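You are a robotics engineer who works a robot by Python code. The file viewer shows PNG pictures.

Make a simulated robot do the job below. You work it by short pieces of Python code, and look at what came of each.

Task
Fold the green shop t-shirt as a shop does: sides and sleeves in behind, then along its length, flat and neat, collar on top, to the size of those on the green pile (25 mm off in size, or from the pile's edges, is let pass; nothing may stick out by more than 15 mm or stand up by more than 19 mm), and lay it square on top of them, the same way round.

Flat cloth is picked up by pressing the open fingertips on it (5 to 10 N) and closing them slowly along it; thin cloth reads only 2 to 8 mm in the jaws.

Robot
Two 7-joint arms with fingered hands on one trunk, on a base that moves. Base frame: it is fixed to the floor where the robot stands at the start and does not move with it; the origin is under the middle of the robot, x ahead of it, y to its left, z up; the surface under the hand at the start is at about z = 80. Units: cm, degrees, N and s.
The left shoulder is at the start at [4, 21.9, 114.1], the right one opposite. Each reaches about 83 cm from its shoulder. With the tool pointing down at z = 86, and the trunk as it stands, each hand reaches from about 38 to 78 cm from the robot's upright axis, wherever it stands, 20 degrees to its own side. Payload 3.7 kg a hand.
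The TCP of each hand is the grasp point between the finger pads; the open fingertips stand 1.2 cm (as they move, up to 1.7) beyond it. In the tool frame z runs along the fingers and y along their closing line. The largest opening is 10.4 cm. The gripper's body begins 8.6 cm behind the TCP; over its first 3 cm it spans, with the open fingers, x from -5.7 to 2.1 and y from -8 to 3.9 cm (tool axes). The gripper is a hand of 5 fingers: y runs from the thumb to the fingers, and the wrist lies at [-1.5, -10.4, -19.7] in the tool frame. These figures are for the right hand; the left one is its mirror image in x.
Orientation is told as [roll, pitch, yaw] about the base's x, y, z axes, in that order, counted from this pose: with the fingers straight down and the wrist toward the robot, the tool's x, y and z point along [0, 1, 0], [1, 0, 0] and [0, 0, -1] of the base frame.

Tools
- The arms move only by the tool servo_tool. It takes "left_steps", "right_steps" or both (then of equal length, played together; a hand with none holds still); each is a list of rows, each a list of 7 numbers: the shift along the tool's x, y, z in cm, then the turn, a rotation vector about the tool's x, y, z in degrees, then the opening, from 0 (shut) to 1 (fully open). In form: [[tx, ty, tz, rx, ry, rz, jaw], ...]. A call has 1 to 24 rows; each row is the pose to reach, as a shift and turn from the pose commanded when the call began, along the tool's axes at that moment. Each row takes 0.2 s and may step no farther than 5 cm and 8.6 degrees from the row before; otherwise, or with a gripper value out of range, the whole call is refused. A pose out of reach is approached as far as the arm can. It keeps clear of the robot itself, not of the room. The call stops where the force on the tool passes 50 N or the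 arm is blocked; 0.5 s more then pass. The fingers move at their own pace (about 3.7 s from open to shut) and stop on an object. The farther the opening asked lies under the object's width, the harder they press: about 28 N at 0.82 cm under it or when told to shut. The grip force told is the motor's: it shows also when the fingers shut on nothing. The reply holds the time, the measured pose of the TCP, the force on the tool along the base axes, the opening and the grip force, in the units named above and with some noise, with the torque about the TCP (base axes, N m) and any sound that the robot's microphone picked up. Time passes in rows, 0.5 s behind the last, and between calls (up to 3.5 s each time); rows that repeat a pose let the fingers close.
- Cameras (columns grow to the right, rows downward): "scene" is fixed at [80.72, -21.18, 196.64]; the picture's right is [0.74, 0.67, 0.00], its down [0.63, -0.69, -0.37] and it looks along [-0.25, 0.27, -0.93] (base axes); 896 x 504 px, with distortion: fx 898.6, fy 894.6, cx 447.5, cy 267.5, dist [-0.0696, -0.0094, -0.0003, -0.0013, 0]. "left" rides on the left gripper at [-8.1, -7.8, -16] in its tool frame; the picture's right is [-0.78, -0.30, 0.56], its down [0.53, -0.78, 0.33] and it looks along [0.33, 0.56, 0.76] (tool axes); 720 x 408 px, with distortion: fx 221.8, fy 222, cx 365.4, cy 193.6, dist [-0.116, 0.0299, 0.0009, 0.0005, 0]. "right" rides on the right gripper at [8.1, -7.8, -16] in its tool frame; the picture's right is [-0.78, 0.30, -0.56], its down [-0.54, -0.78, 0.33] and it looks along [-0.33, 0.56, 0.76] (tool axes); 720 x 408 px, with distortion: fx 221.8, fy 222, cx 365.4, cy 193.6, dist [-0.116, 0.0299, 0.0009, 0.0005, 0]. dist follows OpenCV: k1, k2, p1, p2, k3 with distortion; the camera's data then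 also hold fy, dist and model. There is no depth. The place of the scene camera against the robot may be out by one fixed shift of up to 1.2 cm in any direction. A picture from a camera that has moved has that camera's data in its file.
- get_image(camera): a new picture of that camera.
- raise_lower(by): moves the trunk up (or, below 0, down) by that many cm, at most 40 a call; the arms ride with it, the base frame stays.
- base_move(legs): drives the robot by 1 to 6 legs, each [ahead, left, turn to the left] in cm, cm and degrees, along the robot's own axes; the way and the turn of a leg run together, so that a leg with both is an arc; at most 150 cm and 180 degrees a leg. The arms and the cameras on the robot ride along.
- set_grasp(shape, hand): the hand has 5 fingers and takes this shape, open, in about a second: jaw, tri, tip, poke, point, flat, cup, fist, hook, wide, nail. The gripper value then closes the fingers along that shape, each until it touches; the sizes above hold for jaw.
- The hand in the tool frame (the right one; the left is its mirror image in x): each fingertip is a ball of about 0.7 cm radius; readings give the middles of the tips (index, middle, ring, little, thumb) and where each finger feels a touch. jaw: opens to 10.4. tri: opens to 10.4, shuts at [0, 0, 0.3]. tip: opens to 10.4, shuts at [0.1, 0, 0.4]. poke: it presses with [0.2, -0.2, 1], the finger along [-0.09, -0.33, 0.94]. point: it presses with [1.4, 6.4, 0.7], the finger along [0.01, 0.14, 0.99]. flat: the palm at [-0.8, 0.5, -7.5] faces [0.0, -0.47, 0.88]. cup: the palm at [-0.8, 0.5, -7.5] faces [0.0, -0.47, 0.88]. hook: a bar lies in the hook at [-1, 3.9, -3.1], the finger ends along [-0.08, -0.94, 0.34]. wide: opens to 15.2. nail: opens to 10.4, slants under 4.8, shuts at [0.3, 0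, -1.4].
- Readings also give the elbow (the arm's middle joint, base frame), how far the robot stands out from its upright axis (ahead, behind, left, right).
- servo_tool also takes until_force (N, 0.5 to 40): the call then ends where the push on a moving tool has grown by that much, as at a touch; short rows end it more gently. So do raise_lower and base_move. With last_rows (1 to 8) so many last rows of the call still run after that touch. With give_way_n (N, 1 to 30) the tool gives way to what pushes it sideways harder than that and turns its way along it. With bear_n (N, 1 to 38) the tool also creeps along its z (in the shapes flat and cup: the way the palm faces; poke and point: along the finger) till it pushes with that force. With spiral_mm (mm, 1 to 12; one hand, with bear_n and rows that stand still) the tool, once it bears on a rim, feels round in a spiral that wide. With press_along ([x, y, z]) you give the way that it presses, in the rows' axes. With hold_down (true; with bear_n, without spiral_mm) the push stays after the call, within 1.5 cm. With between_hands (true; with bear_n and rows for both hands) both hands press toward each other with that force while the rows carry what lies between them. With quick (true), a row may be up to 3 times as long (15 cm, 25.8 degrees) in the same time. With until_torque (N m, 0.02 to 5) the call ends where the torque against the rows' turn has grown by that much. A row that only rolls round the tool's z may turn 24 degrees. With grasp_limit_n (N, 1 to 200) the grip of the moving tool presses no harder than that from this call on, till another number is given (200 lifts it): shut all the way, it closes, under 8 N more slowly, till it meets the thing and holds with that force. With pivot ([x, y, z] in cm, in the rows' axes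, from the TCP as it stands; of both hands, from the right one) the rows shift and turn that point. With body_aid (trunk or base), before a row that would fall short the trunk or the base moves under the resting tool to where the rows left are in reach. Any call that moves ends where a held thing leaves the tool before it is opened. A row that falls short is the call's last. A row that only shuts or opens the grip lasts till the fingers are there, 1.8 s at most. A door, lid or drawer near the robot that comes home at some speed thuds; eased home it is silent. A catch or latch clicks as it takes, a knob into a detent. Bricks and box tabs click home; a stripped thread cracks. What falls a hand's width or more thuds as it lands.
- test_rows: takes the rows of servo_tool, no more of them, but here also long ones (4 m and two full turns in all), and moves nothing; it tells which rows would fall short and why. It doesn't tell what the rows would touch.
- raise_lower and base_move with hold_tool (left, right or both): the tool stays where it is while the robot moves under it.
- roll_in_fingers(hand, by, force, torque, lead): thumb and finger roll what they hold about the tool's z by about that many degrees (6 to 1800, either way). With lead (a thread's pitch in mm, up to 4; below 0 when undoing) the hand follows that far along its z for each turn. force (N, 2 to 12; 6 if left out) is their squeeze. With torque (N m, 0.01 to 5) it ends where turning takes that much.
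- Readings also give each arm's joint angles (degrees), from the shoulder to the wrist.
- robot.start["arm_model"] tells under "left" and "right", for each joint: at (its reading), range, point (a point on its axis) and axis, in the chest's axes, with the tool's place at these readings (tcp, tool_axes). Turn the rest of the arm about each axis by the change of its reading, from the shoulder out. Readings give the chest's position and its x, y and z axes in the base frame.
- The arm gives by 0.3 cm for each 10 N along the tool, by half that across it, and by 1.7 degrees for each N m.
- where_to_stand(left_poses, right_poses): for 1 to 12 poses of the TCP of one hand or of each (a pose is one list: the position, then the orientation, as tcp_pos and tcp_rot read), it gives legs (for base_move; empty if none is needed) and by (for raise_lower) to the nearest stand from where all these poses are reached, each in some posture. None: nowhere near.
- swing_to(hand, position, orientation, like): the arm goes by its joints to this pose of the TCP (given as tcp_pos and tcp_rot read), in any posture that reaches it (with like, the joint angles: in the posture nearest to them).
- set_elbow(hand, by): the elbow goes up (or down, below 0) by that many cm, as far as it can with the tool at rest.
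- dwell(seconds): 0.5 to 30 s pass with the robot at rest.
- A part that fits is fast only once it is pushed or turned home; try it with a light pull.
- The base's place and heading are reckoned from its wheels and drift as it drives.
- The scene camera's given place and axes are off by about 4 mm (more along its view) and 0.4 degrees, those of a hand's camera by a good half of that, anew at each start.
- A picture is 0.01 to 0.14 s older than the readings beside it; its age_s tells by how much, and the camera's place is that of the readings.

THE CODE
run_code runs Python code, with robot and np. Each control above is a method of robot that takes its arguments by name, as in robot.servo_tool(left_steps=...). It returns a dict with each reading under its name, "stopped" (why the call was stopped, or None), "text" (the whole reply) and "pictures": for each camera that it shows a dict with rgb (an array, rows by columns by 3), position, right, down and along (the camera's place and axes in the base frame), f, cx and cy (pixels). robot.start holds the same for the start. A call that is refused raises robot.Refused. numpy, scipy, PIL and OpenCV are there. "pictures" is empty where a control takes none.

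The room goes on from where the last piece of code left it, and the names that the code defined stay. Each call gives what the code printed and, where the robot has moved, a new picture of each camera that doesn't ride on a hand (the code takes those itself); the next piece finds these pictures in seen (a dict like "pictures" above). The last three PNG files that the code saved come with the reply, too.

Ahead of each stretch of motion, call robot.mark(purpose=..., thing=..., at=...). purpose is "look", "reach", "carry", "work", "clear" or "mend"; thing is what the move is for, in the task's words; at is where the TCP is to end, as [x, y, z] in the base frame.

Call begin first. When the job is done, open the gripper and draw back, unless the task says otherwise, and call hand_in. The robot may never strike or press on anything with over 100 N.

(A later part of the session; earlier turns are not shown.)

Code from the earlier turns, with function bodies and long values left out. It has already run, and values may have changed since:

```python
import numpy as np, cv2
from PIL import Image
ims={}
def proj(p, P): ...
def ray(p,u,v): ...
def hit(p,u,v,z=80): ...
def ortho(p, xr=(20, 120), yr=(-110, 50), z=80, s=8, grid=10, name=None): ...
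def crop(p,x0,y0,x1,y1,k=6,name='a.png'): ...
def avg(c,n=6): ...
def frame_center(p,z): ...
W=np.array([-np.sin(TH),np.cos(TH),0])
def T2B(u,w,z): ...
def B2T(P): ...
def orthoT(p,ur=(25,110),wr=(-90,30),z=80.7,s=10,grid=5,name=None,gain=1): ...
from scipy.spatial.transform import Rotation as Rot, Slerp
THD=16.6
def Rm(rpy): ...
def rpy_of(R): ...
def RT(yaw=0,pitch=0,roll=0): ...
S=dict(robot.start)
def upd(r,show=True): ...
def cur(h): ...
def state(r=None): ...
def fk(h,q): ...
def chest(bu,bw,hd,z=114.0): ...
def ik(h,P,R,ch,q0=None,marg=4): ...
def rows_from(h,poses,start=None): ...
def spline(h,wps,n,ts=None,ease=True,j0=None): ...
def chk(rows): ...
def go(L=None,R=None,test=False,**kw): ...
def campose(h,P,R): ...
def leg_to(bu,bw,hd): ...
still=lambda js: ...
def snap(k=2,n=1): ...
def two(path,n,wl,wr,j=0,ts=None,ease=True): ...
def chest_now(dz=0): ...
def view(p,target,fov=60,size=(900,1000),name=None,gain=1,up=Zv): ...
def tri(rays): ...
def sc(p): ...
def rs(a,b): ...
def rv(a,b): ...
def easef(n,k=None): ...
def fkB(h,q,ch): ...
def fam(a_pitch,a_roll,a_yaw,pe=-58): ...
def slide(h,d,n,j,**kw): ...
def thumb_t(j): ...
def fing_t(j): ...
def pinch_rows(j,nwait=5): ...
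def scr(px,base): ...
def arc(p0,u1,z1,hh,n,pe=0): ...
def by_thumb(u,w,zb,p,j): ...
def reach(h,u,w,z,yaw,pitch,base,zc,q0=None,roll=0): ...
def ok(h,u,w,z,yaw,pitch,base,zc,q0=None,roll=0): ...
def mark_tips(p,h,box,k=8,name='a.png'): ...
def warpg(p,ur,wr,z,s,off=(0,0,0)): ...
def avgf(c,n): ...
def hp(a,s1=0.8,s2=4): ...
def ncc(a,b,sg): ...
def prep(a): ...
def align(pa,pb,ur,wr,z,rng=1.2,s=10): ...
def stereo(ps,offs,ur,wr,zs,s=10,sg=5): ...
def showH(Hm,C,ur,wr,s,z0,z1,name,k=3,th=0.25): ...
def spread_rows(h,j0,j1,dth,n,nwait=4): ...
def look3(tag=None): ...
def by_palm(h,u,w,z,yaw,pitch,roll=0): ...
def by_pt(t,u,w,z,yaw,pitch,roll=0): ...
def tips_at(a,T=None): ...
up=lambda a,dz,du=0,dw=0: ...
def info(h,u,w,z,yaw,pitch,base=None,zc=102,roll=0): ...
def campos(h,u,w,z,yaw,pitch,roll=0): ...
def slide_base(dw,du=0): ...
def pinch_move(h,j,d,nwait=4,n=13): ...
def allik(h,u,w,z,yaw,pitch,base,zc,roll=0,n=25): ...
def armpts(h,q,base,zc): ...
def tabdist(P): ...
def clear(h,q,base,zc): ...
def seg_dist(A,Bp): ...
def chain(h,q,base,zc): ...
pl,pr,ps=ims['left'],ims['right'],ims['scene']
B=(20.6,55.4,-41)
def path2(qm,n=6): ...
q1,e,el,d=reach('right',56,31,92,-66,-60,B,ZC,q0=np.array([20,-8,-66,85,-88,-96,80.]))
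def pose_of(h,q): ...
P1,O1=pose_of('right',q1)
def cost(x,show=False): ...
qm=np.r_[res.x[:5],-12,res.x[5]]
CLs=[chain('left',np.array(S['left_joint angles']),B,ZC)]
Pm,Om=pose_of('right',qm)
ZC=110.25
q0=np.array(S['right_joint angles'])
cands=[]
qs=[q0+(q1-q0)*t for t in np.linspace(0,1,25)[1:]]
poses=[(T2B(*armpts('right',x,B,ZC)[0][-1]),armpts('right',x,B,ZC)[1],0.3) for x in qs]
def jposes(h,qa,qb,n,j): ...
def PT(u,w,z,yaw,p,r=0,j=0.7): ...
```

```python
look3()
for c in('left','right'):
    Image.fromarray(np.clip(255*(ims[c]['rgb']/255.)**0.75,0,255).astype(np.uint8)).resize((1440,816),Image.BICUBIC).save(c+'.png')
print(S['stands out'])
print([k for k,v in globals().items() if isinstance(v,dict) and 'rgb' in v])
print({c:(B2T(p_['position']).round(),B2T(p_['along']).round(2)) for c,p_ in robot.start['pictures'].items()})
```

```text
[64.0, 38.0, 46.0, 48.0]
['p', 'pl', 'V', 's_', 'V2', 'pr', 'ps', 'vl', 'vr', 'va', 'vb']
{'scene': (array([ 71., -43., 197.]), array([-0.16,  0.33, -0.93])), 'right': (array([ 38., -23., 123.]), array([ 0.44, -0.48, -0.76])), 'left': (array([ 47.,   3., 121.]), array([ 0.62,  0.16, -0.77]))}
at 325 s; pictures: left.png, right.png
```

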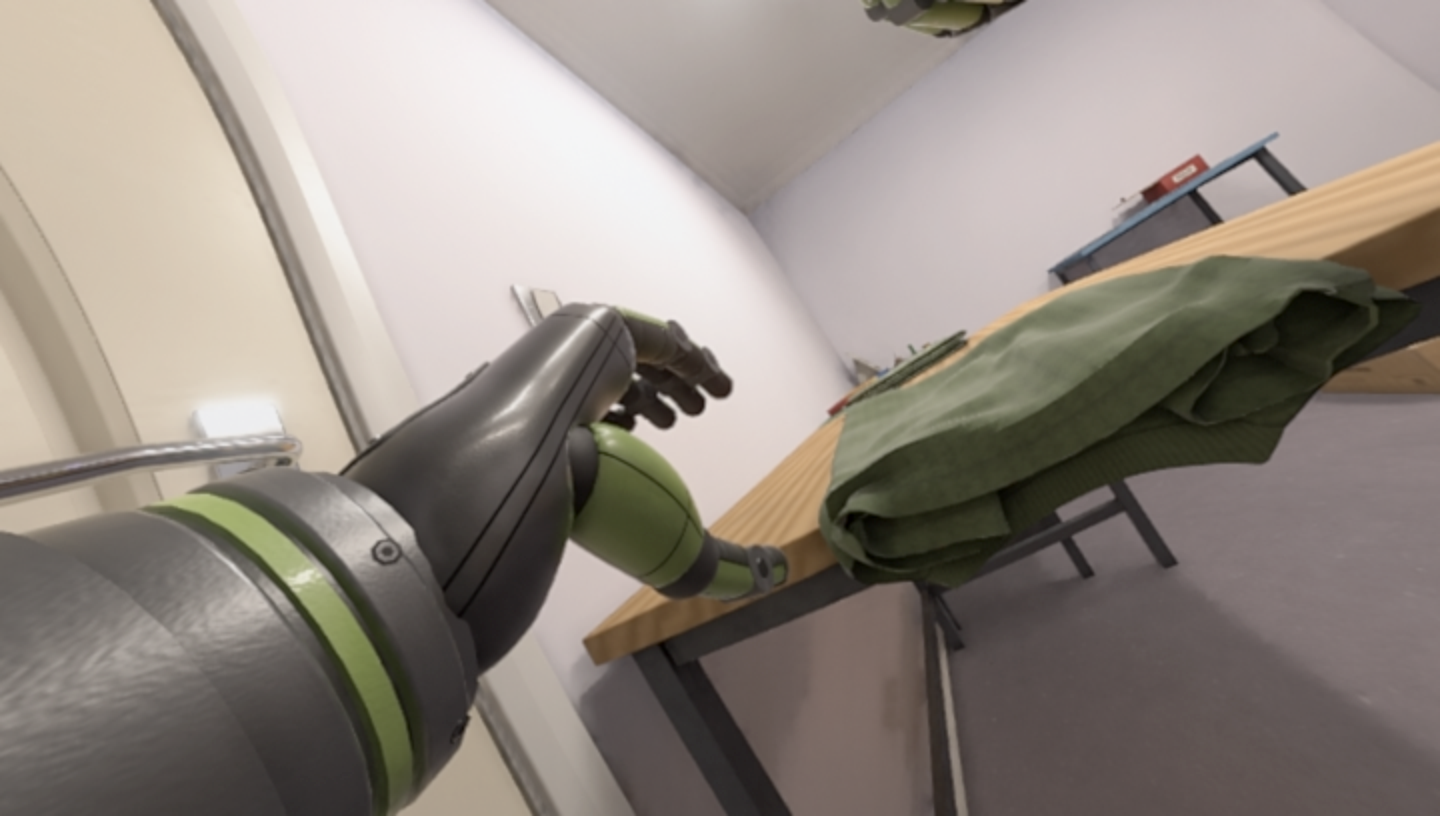

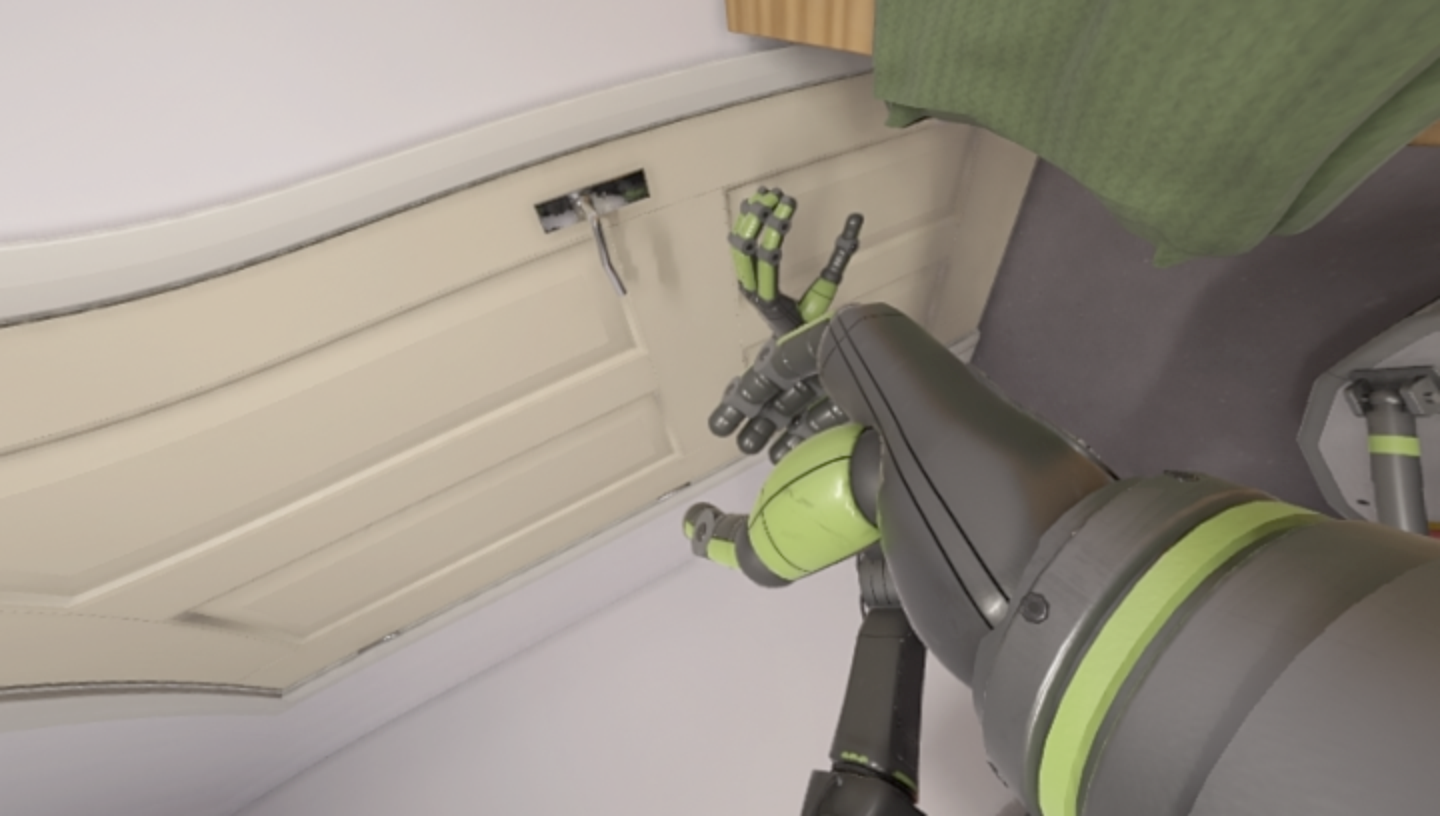

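```python
pl2=ims['left'];pr2=ims['right']
vc=view(pl2,T2B(67,25,79),fov=36,size=(1500,760),name='a.png',gain=1.9)
vd=view(pl,T2B(67,25,79),fov=36,size=(1500,760),name='b.png',gain=1.9)
print(B2T(pl2['position']))
```

```text
[71.06263946 50.61785232 87.58      ]
at 325 s; pictures: a.png, b.png
```

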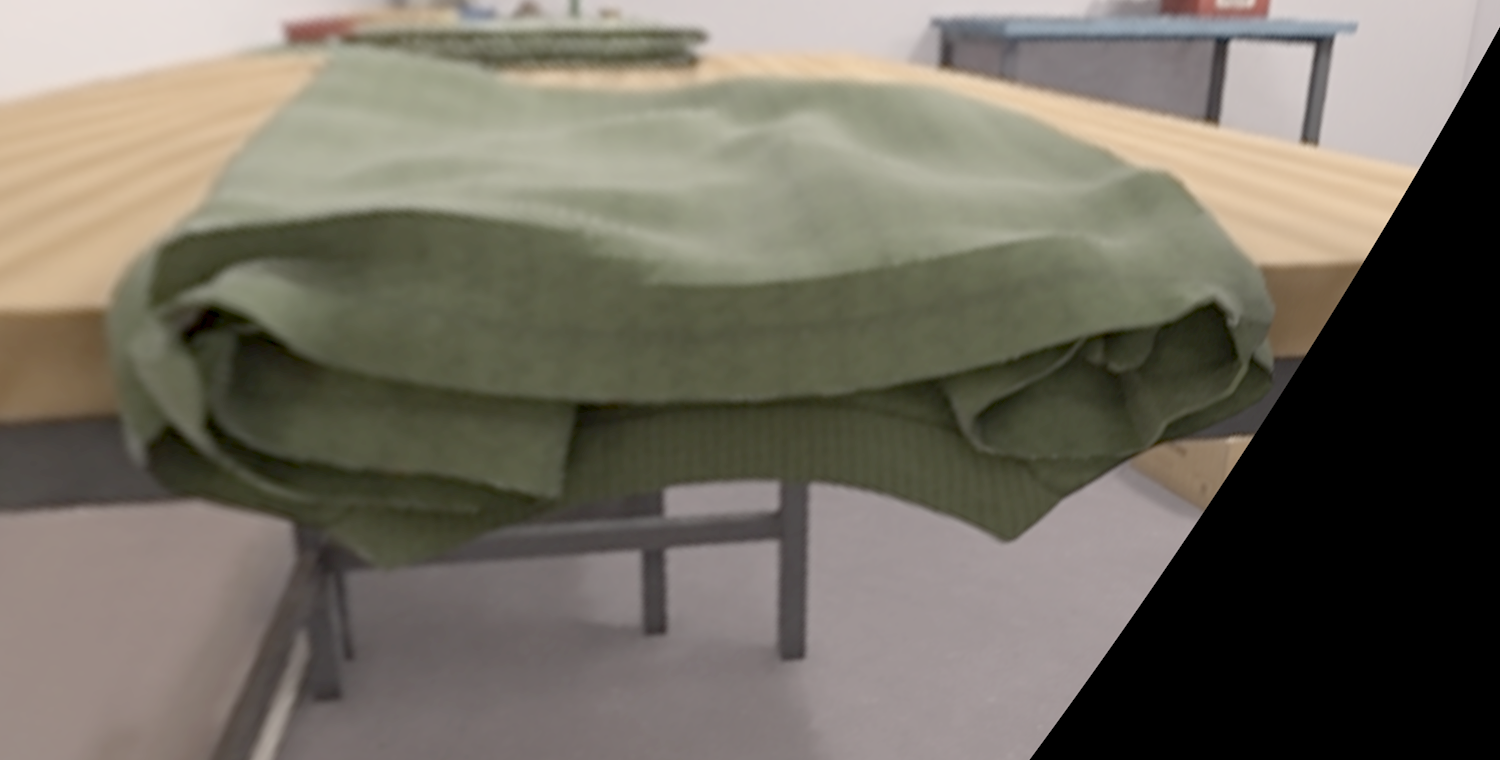

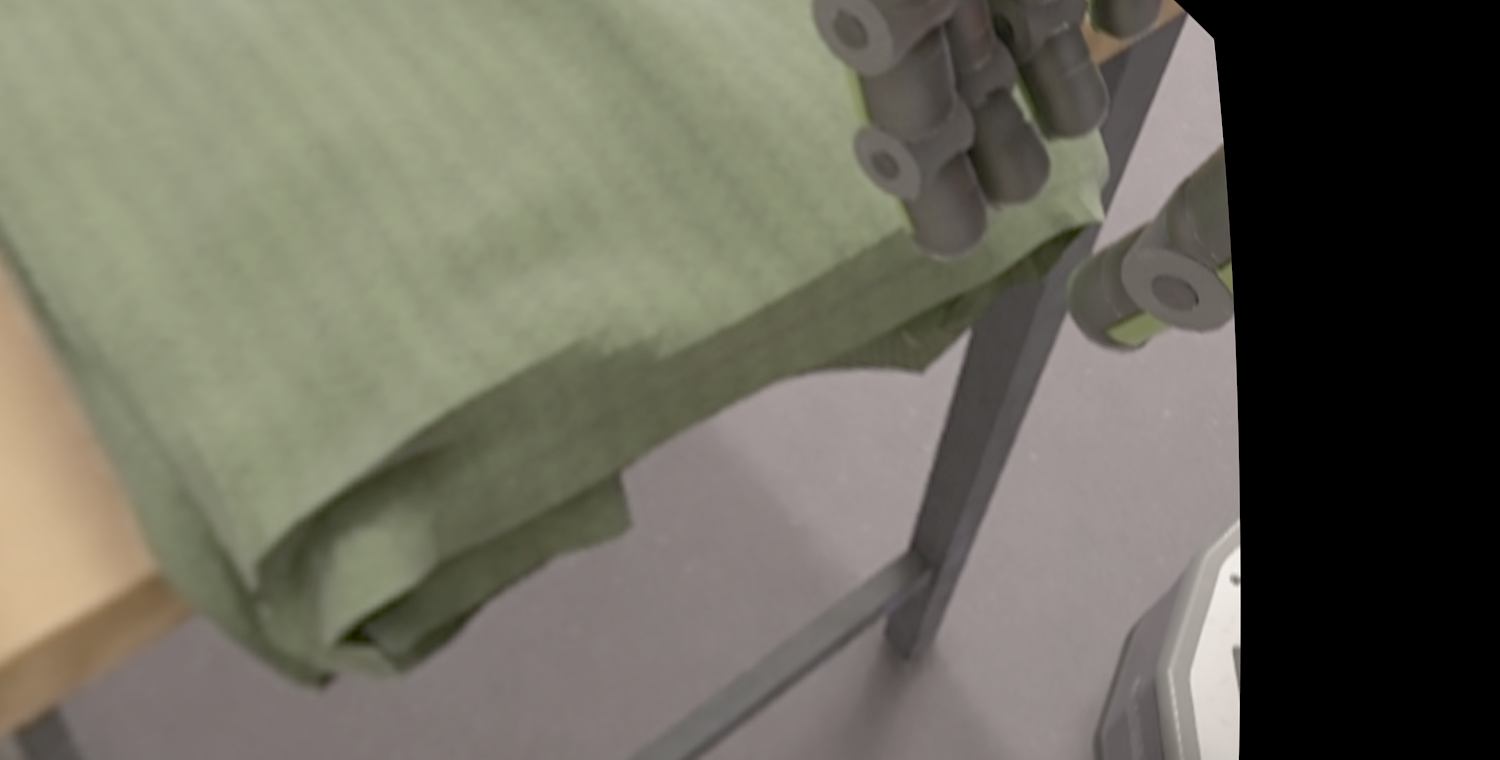

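```python
for nm,a,b in [('far shoulder corner',(143,465),(325,686)),('flap corner',(560,495),(630,527)),('near collar tip',(1010,541),(922,372)),('hem near peak',(1218,298),(1100,220)),('hem far corner',(165,315),(326,645)),('table edge/cloth',(108,308),(160,567))]:
    P,e=tri([(vc['position'],ray(vc,*a)),(vd['position'],ray(vd,*b))]);print(nm,B2T(P).round(1),round(e,2))
def hitw(v,x,y,w):
    d=ray(v,x,y);t=(w-v['position']@W)/(d@W);return B2T(v['position']+t*d).round(1)
print('table edge',hitw(vc,20,310,22.2),hitw(vc,1330,263,22.2),'under',hitw(vc,20,421,22.2),hitw(vc,1290,355,22.2))
for x,y,w in[(143,465,25),(230,503,25),(310,522,25),(390,568,25.5),(1010,541,26.5),(1062,497,26),(1150,445,26),(1220,420,25.5),(1270,392,25.5)]: print('low',x,hitw(vc,x,y,w))
for x,y in[(335,47),(400,50),(480,68),(560,87),(650,88),(750,78),(850,79),(940,87)]: print('fold',x,hitw(vc,x,y,0),hitw(vc,x,y,3))
print('pile',hitw(vc,520,27,-57),hitw(vc,520,66,-57),hitw(vc,700,32,-58),hitw(vc,690,64,-58))
```

```text
far shoulder corner [80.2 25.3 77.9] 0.2
flap corner [71.5 25.6 76.6] 0.02
near collar tip [60.7 25.8 74.7] 0.1
hem near peak [57.2 27.8 81.3] 0.04
hem far corner [79.2 26.1 81.4] 0.03
table edge/cloth [81.7 21.7 80.5] 0.18
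table edge [83.6 22.2 80.6] [50.5 22.2 80.6] under [84.1 22.2 77.9] [51.3 22.2 78. ]
low 143 [80.5 25.  77.7]
low 230 [78.8 25.  76.7]
low 310 [77.2 25.  76.1]
low 390 [75.4 25.5 75.1]
low 1010 [60.9 26.5 75.1]
low 1062 [59.5 26.  75.9]
low 1150 [57.3 26.  77.2]
low 1220 [55.3 25.5 77.5]
low 1270 [54.  25.5 78.2]
fold 335 [79.8  0.  85.5] [79.3  3.  85.7]
fold 400 [77.3  0.  85.4] [77.   3.  85.5]
fold 480 [74.2  0.  84.7] [74.   3.  84.8]
fold 560 [71.   0.  83.9] [71.   3.  84.1]
fold 650 [67.3  0.  83.8] [67.5  3.  84. ]
fold 750 [63.   0.  84.2] [63.5  3.  84.4]
fold 850 [58.7 -0.  84.1] [59.4  3.  84.3]
fold 940 [54.6  0.  83.7] [55.6  3.  83.9]
pile [ 74.2 -57.   84.8] [ 74.4 -57.   81.5] [ 58.4 -58.   84.3] [ 59.3 -58.   81.5]
at 325 s; pictures: none, as the robot has not moved
```

```python
def thumb_pose(u,w,z,yaw,p,j,r=0): return by_pt(thumb_t(j),u,w,z,yaw,p,r)+[j]
def wts(a): return [*map(float,T2B(*a[:3])),*map(float,rpy_of(RT(*a[3:6])))]
for yr,pr_ in[(-50,-65),(-60,-65),(-70,-65),(-60,-75)]:
    Rp=[thumb_pose(53,29,76.2,yr,pr_,0.85),thumb_pose(56.6,23.7,76.2,yr,pr_,0.85),thumb_pose(56.6,24.8,79,yr,pr_,0.5),thumb_pose(56.6,23.7,80.2,yr,pr_,0.05)]
    Lp=[thumb_pose(78,29,75,-88,-65,0.9),thumb_pose(78,23.7,75,-88,-65,0.9),thumb_pose(78,23.7,80.2,-88,-65,0.05)]
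    a=robot.where_to_stand(left_poses=[wts(x) for x in Lp],right_poses=[wts(x) for x in Rp]);print(yr,pr_,a['legs'],a['by'])
    for base,zc in[(B,110.25),(B,102),((25,60,-35),104),((26,60,-41),104)]:
        print('   ',base,zc,[ (lambda o:(o[0].round().astype(int).tolist(),round(o[1],1)))(reach('right',*x[:5],base,zc,q0=np.array([22,5,-70,90,-80,-95,80.]))) for x in Rp[:2]])
```

```text
-50 -65 [] -20.0
    (20.6, 55.4, -41) 110.25 [([19, 10, -79, 98, -81, -87, 88], np.float64(0.0)), ([24, 11, -74, 93, -76, -81, 92], np.float64(0.0))]
    (20.6, 55.4, -41) 102 [([22, 9, -76, 112, -77, -88, 73], np.float64(0.0)), ([27, 11, -70, 107, -70, -82, 77], np.float64(0.0))]
    (25, 60, -35) 104 [([17, 25, -73, 121, -78, -90, 79], np.float64(0.0)), ([22, 28, -66, 116, -70, -84, 83], np.float64(0.0))]
    (26, 60, -41) 104 [([19, 23, -75, 120, -77, -87, 79], np.float64(0.0)), ([24, 24, -69, 114, -70, -80, 83], np.float64(0.0))]
-60 -65 [] -20.0
    (20.6, 55.4, -41) 110.25 [([18, 4, -76, 92, -84, -95, 86], np.float64(0.0)), ([23, 4, -71, 87, -79, -89, 90], np.float64(0.0))]
    (20.6, 55.4, -41) 102 [([21, 3, -74, 105, -82, -95, 71], np.float64(0.0)), ([27, 4, -69, 100, -75, -90, 75], np.float64(0.0))]
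    (25, 60, -35) 104 [([17, 18, -71, 116, -82, -97, 74], np.float64(0.0)), ([21, 20, -65, 111, -74, -91, 79], np.float64(0.0))]
    (26, 60, -41) 104 [([18, 16, -73, 115, -81, -94, 75], np.float64(0.0)), ([23, 17, -68, 109, -74, -88, 79], np.float64(0.0))]
-70 -65 [] -20.0
    (20.6, 55.4, -41) 110.25 [([18, -3, -74, 84, -86, -102, 85], np.float64(0.0)), ([24, -3, -69, 79, -81, -97, 89], np.float64(0.0))]
    (20.6, 55.4, -41) 102 [([21, -4, -72, 98, -86, -102, 69], np.float64(0.0)), ([27, -2, -67, 93, -79, -97, 74], np.float64(0.0))]
    (25, 60, -35) 104 [([17, 11, -68, 110, -86, -104, 71], np.float64(0.0)), ([22, 13, -63, 105, -78, -98, 75], np.float64(0.0))]
    (26, 60, -41) 104 [([18, 9, -71, 108, -85, -101, 72], np.float64(0.0)), ([23, 10, -66, 103, -78, -96, 76], np.float64(0.0))]
-60 -75 [] -20.0
    (20.6, 55.4, -41) 110.25 [([19, 3, -80, 85, -92, -98, 92], np.float64(0.0)), ([24, 4, -76, 80, -87, -93, 96], np.float64(0.0))]
    (20.6, 55.4, -41) 102 [([22, 4, -78, 100, -91, -96, 76], np.float64(0.0)), ([27, 6, -73, 95, -84, -91, 81], np.float64(0.0))]
    (25, 60, -35) 104 [([17, 19, -75, 110, -92, -99, 80], np.float64(0.0)), ([22, 21, -69, 105, -84, -93, 85], np.float64(0.0))]
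    (26, 60, -41) 104 [([19, 17, -77, 109, -91, -95, 81], np.float64(0.0)), ([23, 18, -72, 104, -84, -90, 86], np.float64(0.0))]
at 325 s; pictures: scene
```

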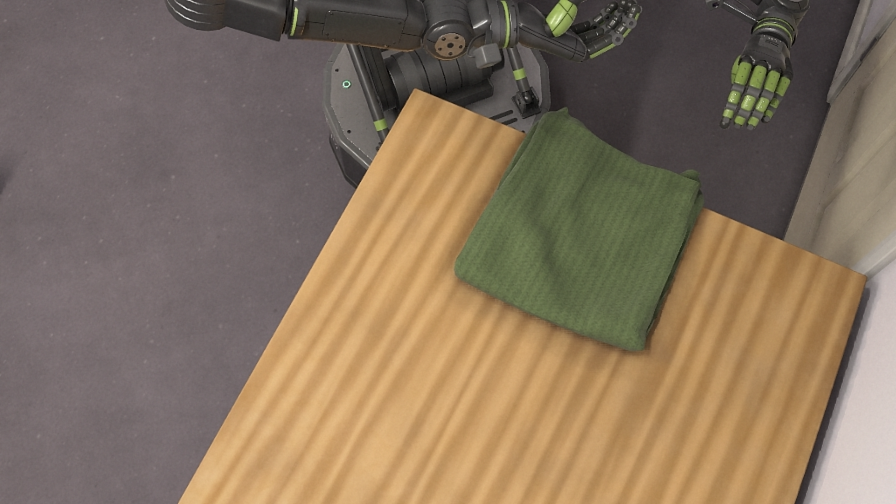

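```python
for x in Lp:
    a=robot.where_to_stand(left_poses=[wts(x)]);print('L',np.round(x,1),a['legs'],a['by'],info('left',*x[:5],B,ZC))
for yr,pr_ in[(-50,-65),(-60,-65),(-70,-65),(-80,-65),(-60,-75)]:
    Rp=[thumb_pose(53,30,76.2,yr,pr_,0.85),thumb_pose(53,27,76.2,yr,pr_,0.85),thumb_pose(56.6,23.7,76.2,yr,pr_,0.85),thumb_pose(56.6,23.7,80.2,yr,pr_,0.05),thumb_pose(53,30,84,yr,pr_,0.85)]
    out=[]
    for x in Rp:
        a=robot.where_to_stand(right_poses=[wts(x)]);out.append((np.round(a['legs']).tolist(),a['by']))
    print('R',yr,pr_,out)
```

```text
L [ 78.1  27.   80.  -88.  -65.    0.    0.9] [] -20.0 [26, 21, -13, 59, 136, -50, -110] e0.00 el[57, 68, 84] d55.0
L [ 78.1  21.7  80.  -88.  -65.    0.    0.9] [] -20.0 [33, 15, -15, 49, 135, -50, -114] e0.00 el[57, 63, 86] d57.1
L [ 78.   23.5  81.2 -88.  -65.    0.    0. ] [] -20.0 [30, 18, -15, 57, 135, -48, -110] e0.00 el[57, 65, 85] d55.6
R -50 -65 [([], 0.0), ([], 0.0), ([], 0.0), ([], 0.0), ([], 0.0)]
R -60 -65 [([], 0.0), ([], 0.0), ([], 0.0), ([], 0.0), ([], 0.0)]
R -70 -65 [([], 0.0), ([], 0.0), ([], -10.0), ([], 0.0), ([], 0.0)]
R -80 -65 [([], -20.0), ([], -10.0), ([], -10.0), ([], -10.0), ([], -10.0)]
R -60 -75 [([], 0.0), ([], 0.0), ([], -10.0), ([], 0.0), ([], 0.0)]
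at 325 s; pictures: scene
```

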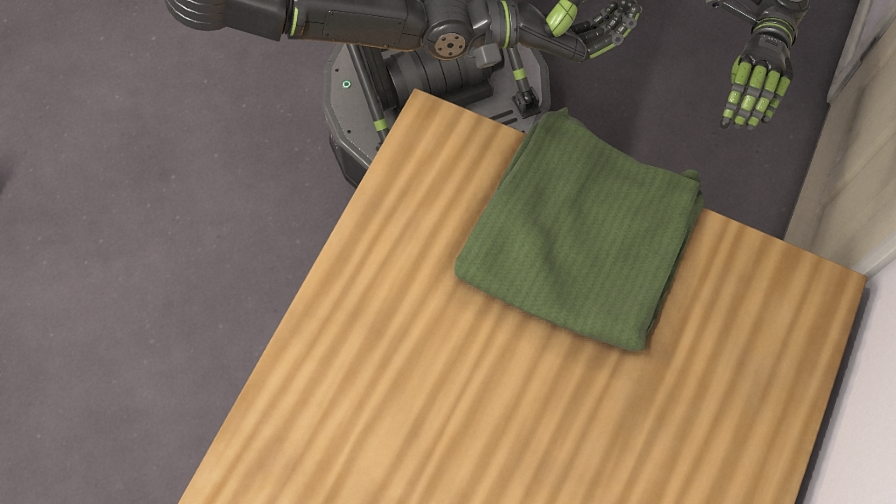

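```python
toP=lambda a:(T2B(*a[:3]),RT(*a[3:6]),a[6])
print(robot.test_rows(left_steps=rows_from('left',[toP(x) for x in Lp]))['text'].split('\n')[0])
ps_=jposes('right',q0,cands[2],12,0.3)
for ext in[[[56,31,88,-35,-60,0,.8],[55,30,80,-35,-65,0,.8],[57,24,81,-35,-65,0,.8]],
           [[56,31,88,-40,-60,0,.8],[55,30,80,-45,-65,0,.8],[57,24,81,-50,-65,0,.8]],
           [[56,31,88,-35,-70,0,.8],[55,28,80,-40,-70,0,.8],[57,24,81,-60,-70,0,.8]]]:
    print(robot.test_rows(right_steps=rows_from('right',ps_+[toP(x) for x in ext]))['text'].split('\n')[0][:200])
```

```text
every row is in reach
right hand would fall short: row 13, 14, 15 (row 13: the arm would meet the robot's body; short by 3.6 cm and 2.0 degrees; another posture of the arm reaches the last pose; with body_aid the robot loo
right hand would fall short: row 13, 14, 15 (row 13: joint 2, 6 at its end (1 is at the shoulder); short by 4.1 cm and 4.0 degrees; another posture of the arm reaches the last pose; with body_aid the 
right hand would fall short: row 13, 14, 15 (row 13: the arm would meet the robot's body; short by 5.4 cm and 14.0 degrees; another posture of the arm reaches the last pose; with body_aid the robot lo
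at 325 s; pictures: scene
```

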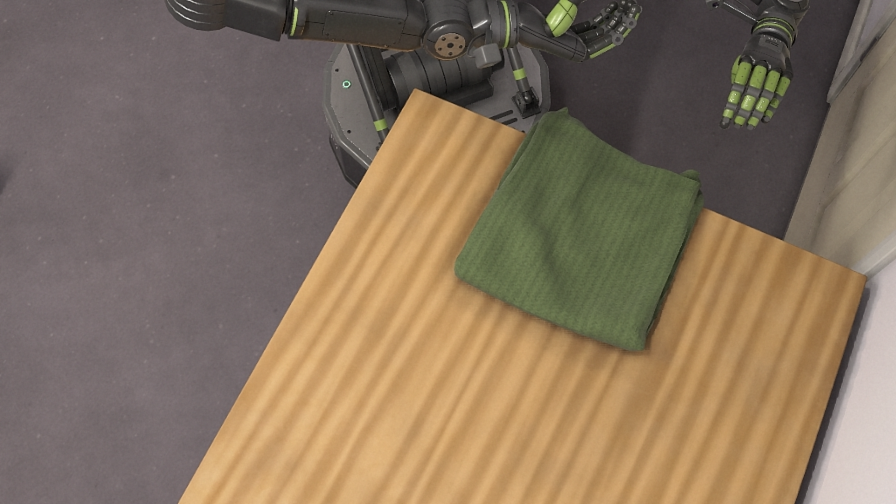

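```python
done=False
for tgt,qs_ in [((55,30,87,-50,-65),[22,8,-75,105,-76,-87,72]),((55,29.5,88,-42,-65),[26,13,-76,112,-70,-85,72]),((56,29,92,-35,-65),[32,16,-76,118,-60,-80,68])]:
    q,e,el,d=reach('right',*tgt,B,ZC,q0=np.array(qs_,float))
    qs=[q0+(q-q0)*t for t in np.linspace(0,1,17)];C=[chain('right',x,B,ZC) for x in qs];tc=np.array([c[-1] for c in C]);ln=np.linspace(tc[0],tc[-1],30)
    tb=min(clear('right',x,B,ZC) for x in qs)
    print(tgt,q.round(),round(e,2),el.round(),'dev %.1f'%np.linalg.norm(tc[:,None]-ln[None],axis=2).min(1).max(),'gap %.1f'%min(seg_dist(c,CLs[0]) for c in C),'table %.1f'%tb,'wmin %.1f'%tc[:,1].min())
    if tb>8.5 and not done:
        P1,O1=pose_of('right',q)
        try:
            r=robot.swing_to(hand='right',position=P1,orientation=O1,like=[float(x) for x in q]);upd(r);done=True;print(B2T(S['right_elbow']))
        except robot.Refused as ex: print('refused',ex)
```

```text
(55, 30, 87, -50, -65) [ 20.   6. -78. 106. -80. -89.  76.] 0.0 [17. 28. 81.] dev 4.6 gap 21.1 table 8.5 wmin 29.7
(55, 29.5, 88, -42, -65) [ 24.  13. -80. 113. -74. -84.  78.] 0.0 [16. 24. 82.] dev 4.0 gap 23.0 table 9.2 wmin 29.5
t 328.7 stopped None base [3.94, 59.03, -24.4] T [20.6 55.4] chest z 110.23
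  left T [79.39 32.93 86.99] r/p/y [  0.3 -62.1 -89.2] F [0.2, -0.2, -0.2] w 7.23 gf 0.0 q [22, 35, -13, 78, 136, -44, -94]
  right T [54.98 29.49 88.06] r/p/y [ -0.1 -65.  -41.7] F [0.1, 0.0, 0.5] w 3.07 gf 0.0 q [49, 13, -103, 114, -57, -107, 88]
[23.72140713 17.23122294 89.5       ]
(56, 29, 92, -35, -65) [ 30.  16. -78. 120. -65. -79.  74.] 0.0 [17. 20. 84.] dev 4.1 gap 23.9 table 10.8 wmin 29.0
at 329 s; pictures: scene
```

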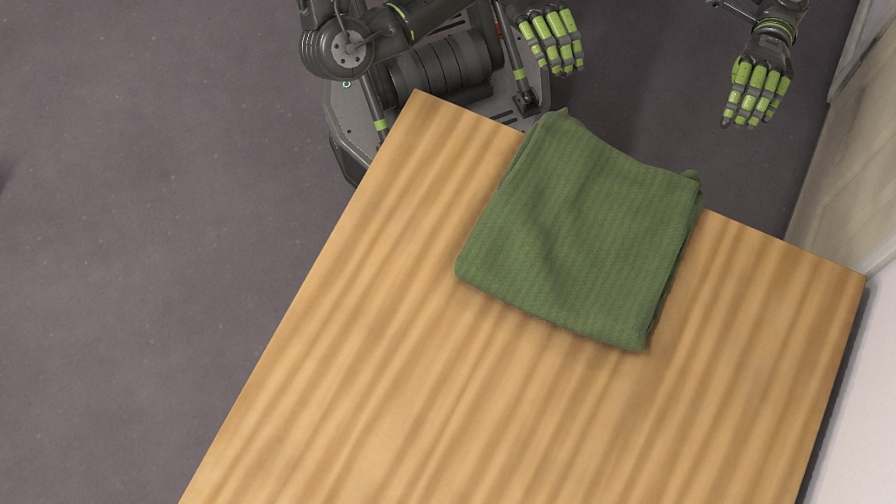

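```python
qc=np.array(S['right_joint angles'])
for yr in(-45,-52,-60,-68):
    Rp=[thumb_pose(54,30,80,(yr-42)/2,-65,0.85),thumb_pose(54,28,76.2,yr,-65,0.85),thumb_pose(56.6,23.7,76.2,yr,-65,0.85),thumb_pose(56.6,24.8,79,yr,-65,0.5),thumb_pose(56.6,23.7,80.2,yr,-65,0.05)]
    print(yr,robot.test_rows(right_steps=rows_from('right',[toP(x) for x in Rp]))['text'].split('\n')[0][:220])
    q=qc
    for x in Rp:
        q,e,el,d=reach('right',*x[:5],B,ZC,q0=q);print('     ',np.round(x[:3],1),q.round().astype(int),round(e,1),el.round(),round(clear('right',q,B,ZC),1))
```

```text
-45 every row is in reach
      [55.4 28.7 84.8] [  47   12 -104  106  -58 -107   93] 0.0 [24. 18. 88.] 8.5
      [55.4 26.6 81. ] [  44   13 -105  100  -59 -105  100] 0.0 [22. 18. 88.] 7.6
      [58.  22.3 81. ] [  47   15 -103   96  -55  -99  104] 0.0 [22. 16. 89.] 5.5
      [57.4 24.  82.1] [  47   14 -103   99  -56 -101  101] 0.0 [23. 17. 89.] 6.4
      [56.7 23.6 81.2] [  47   15 -103   98  -56 -101  102] 0.0 [22. 17. 89.] 6.3
-52 every row is in reach
      [55.3 28.6 84.8] [  46   10 -103  105  -58 -110   92] 0.0 [24. 19. 88.] 8.2
      [55.2 26.5 81. ] [  43    9 -103   96  -59 -110   97] 0.0 [24. 20. 87.] 7.5
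      [57.8 22.2 81. ] [  45   11 -100   92  -55 -104  101] 0.0 [24. 18. 88.] 5.6
      [57.3 23.9 82.1] [  45   10 -100   95  -56 -106   98] 0.0 [24. 19. 88.] 6.4
      [56.7 23.6 81.2] [  45   11 -101   94  -56 -106   99] 0.0 [23. 19. 88.] 6.3
-60 every row is in reach
      [55.2 28.5 84.8] [  43    8 -100  102  -61 -111   89] 0.0 [24. 20. 87.] 8.3
      [55.  26.3 81. ] [  36    5  -95   91  -65 -111   92] 0.0 [23. 23. 85.] 8.7
      [57.6 22.  81. ] [  39    7  -91   87  -61 -105   96] 0.0 [23. 22. 86.] 6.3
      [57.2 23.8 82.1] [  39    6  -92   89  -62 -107   93] 0.0 [24. 22. 86.] 7.0
      [56.7 23.5 81.2] [  38    6  -92   89  -62 -107   94] 0.0 [23. 22. 85.] 7.1
-68 every row is in reach
      [55.1 28.4 84.8] [  39    6  -96  100  -64 -111   86] 0.0 [24. 22. 86.] 8.8
      [54.7 26.2 81. ] [  30    0  -86   85  -72 -111   88] 0.0 [23. 27. 83.] 10.8
      [57.3 21.9 81. ] [  33    1  -82   81  -68 -105   92] 0.0 [24. 25. 84.] 8.1
      [57.  23.7 82.1] [  33    0  -83   83  -69 -108   89] 0.0 [24. 26. 84.] 8.9
      [56.7 23.5 81.2] [  32    0  -84   82  -69 -107   90] 0.0 [24. 26. 84.] 9.0
at 329 s; pictures: scene
```

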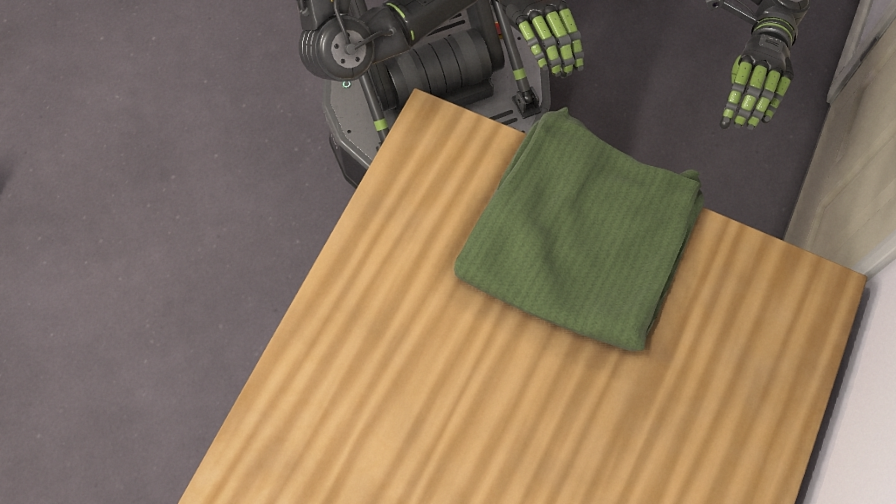

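```python
PHI=21
def Ry_(a): return Rot.from_euler('y',a,degrees=True).as_matrix()
def RG(h,yaw,p,phi=None): return RT(yaw,p)@(Ry_(PHI if phi is None else phi) if h=='right' else np.eye(3))
def ypr(R_): e=rpy_of(R_);return [e[2]-THD,e[1],e[0]]
print(B2T(RG('right',-90,-65)[:,2]).round(2),np.round(ypr(RG('right',-90,-65)),1))
def tp(h,u,w,z,p,j,yaw=-90):
    R_=RG(h,yaw,p);return [*map(float,B2T(T2B(u,w,z)-R_@thumb_t(j))),*ypr(R_),j]
for p_ in(-65,-72):
    Rp=[tp('right',54.5,30,80,p_,0.95),tp('right',55,28.8,75.2,p_,0.95),tp('right',56.7,24.2,75.2,p_,0.95),tp('right',56.6,24.8,79,p_,0.5),tp('right',56.7,23.5,80.2,p_,0.05)]
    Lp=[tp('left',77.6,28.5,74.4,p_,1.0),tp('left',77.6,23.8,74.4,p_,1.0),tp('left',77.6,24.8,79,p_,0.5),tp('left',77.6,23.6,80.0,p_,0.05)]
    print(p_,robot.test_rows(right_steps=rows_from('right',[toP(x) for x in Rp]))['text'].split('\n')[0][:220],'|',robot.test_rows(left_steps=rows_from('left',[toP(x) for x in Lp]))['text'].split('\n')[0][:220])
    q=qc
    for x in Rp:
        q,e,el,d=reach('right',*x[:5],B,ZC,q0=q,roll=x[5]);print('     ',np.round(x[:3],1),q.round().astype(int),round(e,1),el.round(),round(clear('right',q,B,ZC),1))
    for x in Lp: print('     ',np.round(x[:3],1),info('left',*x[:5],B,ZC))
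```

```text
[ 0.36 -0.85 -0.39] [-90. -65.  21.]
-65 every row is in reach | every row is in reach
      [54.4 27.8 85.2] [  26   -4  -80   87  -82 -111   87] 0.0 [23. 30. 82.] 13.0
      [54.9 26.6 80.4] [  24   -4  -79   78  -80 -109   97] 0.0 [22. 31. 82.] 13.3
      [56.6 22.  80.4] [  27   -2  -76   76  -76 -105  100] 0.0 [23. 28. 82.] 10.4
      [56.5 23.6 82.1] [  27   -3  -76   79  -77 -106   96] 0.0 [23. 29. 83.] 10.9
      [56.6 23.3 81.2] [  27   -3  -76   77  -77 -106   98] 0.0 [23. 29. 82.] 10.9
      [77.6 26.3 79.9] [28, 20, -14, 57, 136, -53, -110] e0.00 el[57, 67, 85] d55.6
      [77.6 21.6 79.9] [34, 15, -15, 47, 135, -53, -113] e0.00 el[58, 62, 86] d57.5
      [77.6 23.6 82.1] [31, 19, -16, 58, 135, -49, -107] e0.00 el[58, 65, 85] d55.4
      [77.6 23.4 81. ] [31, 18, -16, 55, 135, -51, -110] e0.00 el[57, 65, 85] d56.1
-72 every row is in reach | every row is in reach
      [54.4 28.5 85.4] [  26   -5  -82   83  -87 -111   87] 0.0 [23. 30. 82.] 13.0
      [54.9 27.3 80.6] [  24   -5  -81   73  -85 -110   98] 0.0 [23. 31. 82.] 13.5
      [56.6 22.7 80.6] [  28   -3  -78   71  -82 -106  101] 0.0 [23. 29. 83.] 10.6
      [56.5 24.  82.2] [  28   -3  -79   74  -82 -107   97] 0.0 [23. 29. 83.] 11.0
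      [56.6 23.4 81.2] [  28   -3  -78   72  -82 -106   99] 0.0 [23. 29. 83.] 10.9
      [77.6 26.9 80.1] [28, 17, -10, 50, 141, -61, -117] e0.00 el[56, 65, 84] d56.9
      [77.6 22.2 80.1] [35, 12, -11, 40, 139, -61, -121] e0.00 el[57, 61, 86] d58.7
      [77.6 24.  82.2] [31, 15, -11, 51, 139, -57, -115] e0.00 el[57, 64, 85] d56.8
      [77.6 23.5 81. ] [32, 14, -11, 46, 139, -59, -118] e0.00 el[57, 63, 85] d57.6
at 329 s; pictures: scene
```

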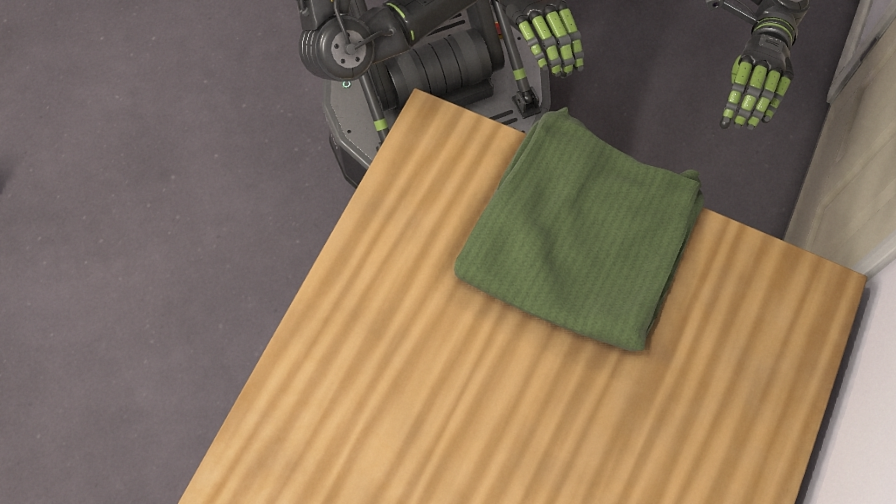

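```python
SP=20.9
def pair(cu,cw,z,yaw,p,j=0,sp=None):
    sp=sp or SP;ex=np.array([-np.sin(np.radians(yaw)),np.cos(np.radians(yaw))])
    return [cu+ex[0]*sp/2,cw+ex[1]*sp/2,z,yaw,p,0,j],[cu-ex[0]*sp/2,cw-ex[1]*sp/2,z+0.2,yaw,p,PHI,j]
p_=-65
Rp=[tp('right',54.5,30,80,p_,0.95),tp('right',55,28.8,75.2,p_,0.95),tp('right',56.7,24.2,75.2,p_,0.95),tp('right',56.7,23.5,80.2,p_,0.05)]
Lp=[tp('left',78,29,80,p_,1.0),tp('left',77.6,28.5,74.4,p_,1.0),tp('left',77.6,23.8,74.4,p_,1.0),tp('left',77.6,23.6,80.0,p_,0.05)]
def try_lift(path,show=True):
    LL=Lp+[pair(*x)[0] for x in path];RR=Rp+[pair(*x)[1] for x in path]
    t=robot.test_rows(left_steps=rows_from('left',[toP(x) for x in LL]),right_steps=rows_from('right',[toP(x) for x in RR]))['text']
    print([l[:230] for l in t.split('\n') if 'fingertips' not in l])
    if show:
        for h,PP in(('left',LL),('right',RR)):
            q=np.array(S[h+'_joint angles'])
            for i,x in enumerate(PP):
                q,e,el,d=reach(h,*x[:5],B,ZC,q0=q,roll=x[5])
                if i>=3: print('   ',h,np.round(x[:5]),q.round().astype(int),round(e,1),el.round(),round(d),round(clear(h,q,B,ZC),1))
try_lift([(67.1,21,87,-90,-55),(67.1,19,93,-90,-45),(67.1,18,99,-88,-38),(64,19,102,-72,-28),(61,20,103,-56,-18),(59,21,103,-41,-10)])
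```

```text
['every row is in reach']
    left [ 78.  23.  81. -90. -65.] [  31   18  -16   55  135  -51 -110] 0.0 [57. 65. 85.] 56 17.5
    left [ 78.  21.  87. -90. -55.] [ 38  27 -30  69 125 -34 -84] 0.0 [62. 67. 89.] 53 17.7
    left [ 78.  19.  93. -90. -45.] [ 54  33 -47  74 108 -29 -52] 0.0 [66. 66. 95.] 51 22.0
    left [ 78.  18.  99. -88. -38.] [ 67  35 -54  77  92 -34 -26] 0.0 [ 68.  65. 101.] 50 28.4
    left [ 74.  22. 102. -72. -28.] [ 68  37 -50  99  52 -56  22] 0.0 [ 69.  67. 102.] 43 34.2
    left [ 70.  26. 103. -56. -18.] [ 74  34 -53 110  43 -83  45] 0.0 [ 69.  64. 104.] 38 37.5
    left [ 66.  29. 103. -41. -10.] [  78   29  -55  114   43 -106   62] 0.0 [ 69.  61. 105.] 37 38.9
    right [ 57.  23.  81. -90. -65.] [  27   -3  -76   77  -77 -106   98] 0.0 [23. 29. 82.] 50 10.9
    right [ 57.  21.  87. -90. -55.] [  30    0  -69   94  -69 -105   86] 0.0 [24. 27. 83.] 45 9.4
    right [ 57.  19.  93. -90. -45.] [  35   -2  -60  105  -59 -107   75] 0.0 [26. 26. 85.] 41 9.5
    right [ 57.  18.  99. -88. -38.] [  42   -5  -51  110  -50 -110   64] 0.0 [29. 25. 88.] 38 9.8
    right [ 54.  16. 102. -72. -28.] [  42    0  -35  125  -26 -109   51] 0.0 [27. 22. 88.] 32 10.8
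    right [ 52.  14. 103. -56. -18.] [  42  -10  -10  126   -9 -111   24] 0.0 [30. 26. 89.] 31 9.9
    right [ 52.  13. 103. -41. -10.] [  50   10  -11  118   29 -111   37] 0.0 [25. 16. 92.] 35 15.0
at 329 s; pictures: scene
```

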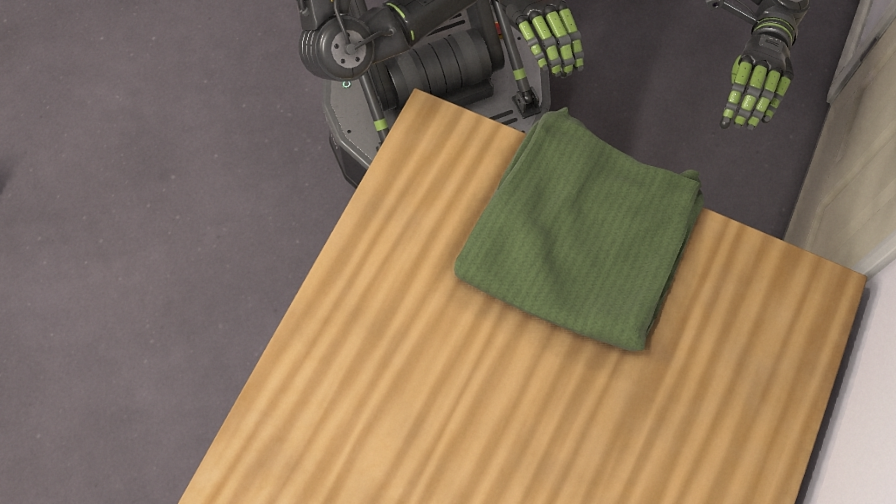

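```python
Lw=[tp('left',78,30.5,78,-64,0.9),tp('left',77.6,28.3,74.4,p_,1.0)]
Rw=[tp('right',54.3,30.6,80.5,p_,0.75),tp('right',55,28.8,75.2,p_,0.95)]
L=spline('left',Lw,13,ts=[0.6,1]);Rr=spline('right',Rw,13,ts=[0.6,1])
assert robot.test_rows(left_steps=rows_from('left',L),right_steps=rows_from('right',Rr))['text'].startswith('every row')
go(L,Rr)
print(B2T(S['left_elbow']),B2T(S['right_elbow']),clear('right',np.array(S['right_joint angles']),B,ZC))
look3()
for h in('left','right'):
    P,R=cur(h);print(h,[B2T(P+R@np.array(t)).round(1).tolist() for t in S[h+'_fingertips']])
vl=view(ims['left'],T2B(67,25,79),fov=50,size=(1500,760),name='a.png',gain=1.9)
vr=view(ims['right'],T2B(67,25,79),fov=50,size=(1500,760),name='b.png',gain=1.9)
```

```text
steps [(np.float64(1.06), np.float64(0.41)), (np.float64(1.29), np.float64(6.76))]
t 331.7 stopped None base [3.94, 59.02, -24.4] T [20.6 55.4] chest z 110.22
  left T [77.67 26.08 79.83] r/p/y [ -0.3 -65.1 -89.7] F [-0.1, 0.1, 0.0] w 9.83 gf 0.0 q [28, 19, -14, 56, 135, -52, -110]
  right T [54.94 26.63 80.4 ] r/p/y [ 20.5 -64.9 -89.8] F [0.1, -0.2, 0.5] w 9.49 gf 0.0 q [26, -4, -81, 78, -78, -111, 97]
[56.8368262  66.74410227 84.58      ] [22.69881965 30.28751701 82.09      ] 12.380265012243493
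left [[77.1, 23.4, 85.0], [78.8, 23.2, 85.0], [80.5, 23.6, 85.2], [82.0, 25.5, 85.7], [77.6, 28.4, 74.4]]
right [[55.6, 24.2, 85.5], [54.0, 23.6, 85.2], [52.4, 23.3, 85.1], [50.3, 24.4, 85.4], [55.0, 28.9, 75.2]]
at 332 s; pictures: scene, a.png, b.png
```

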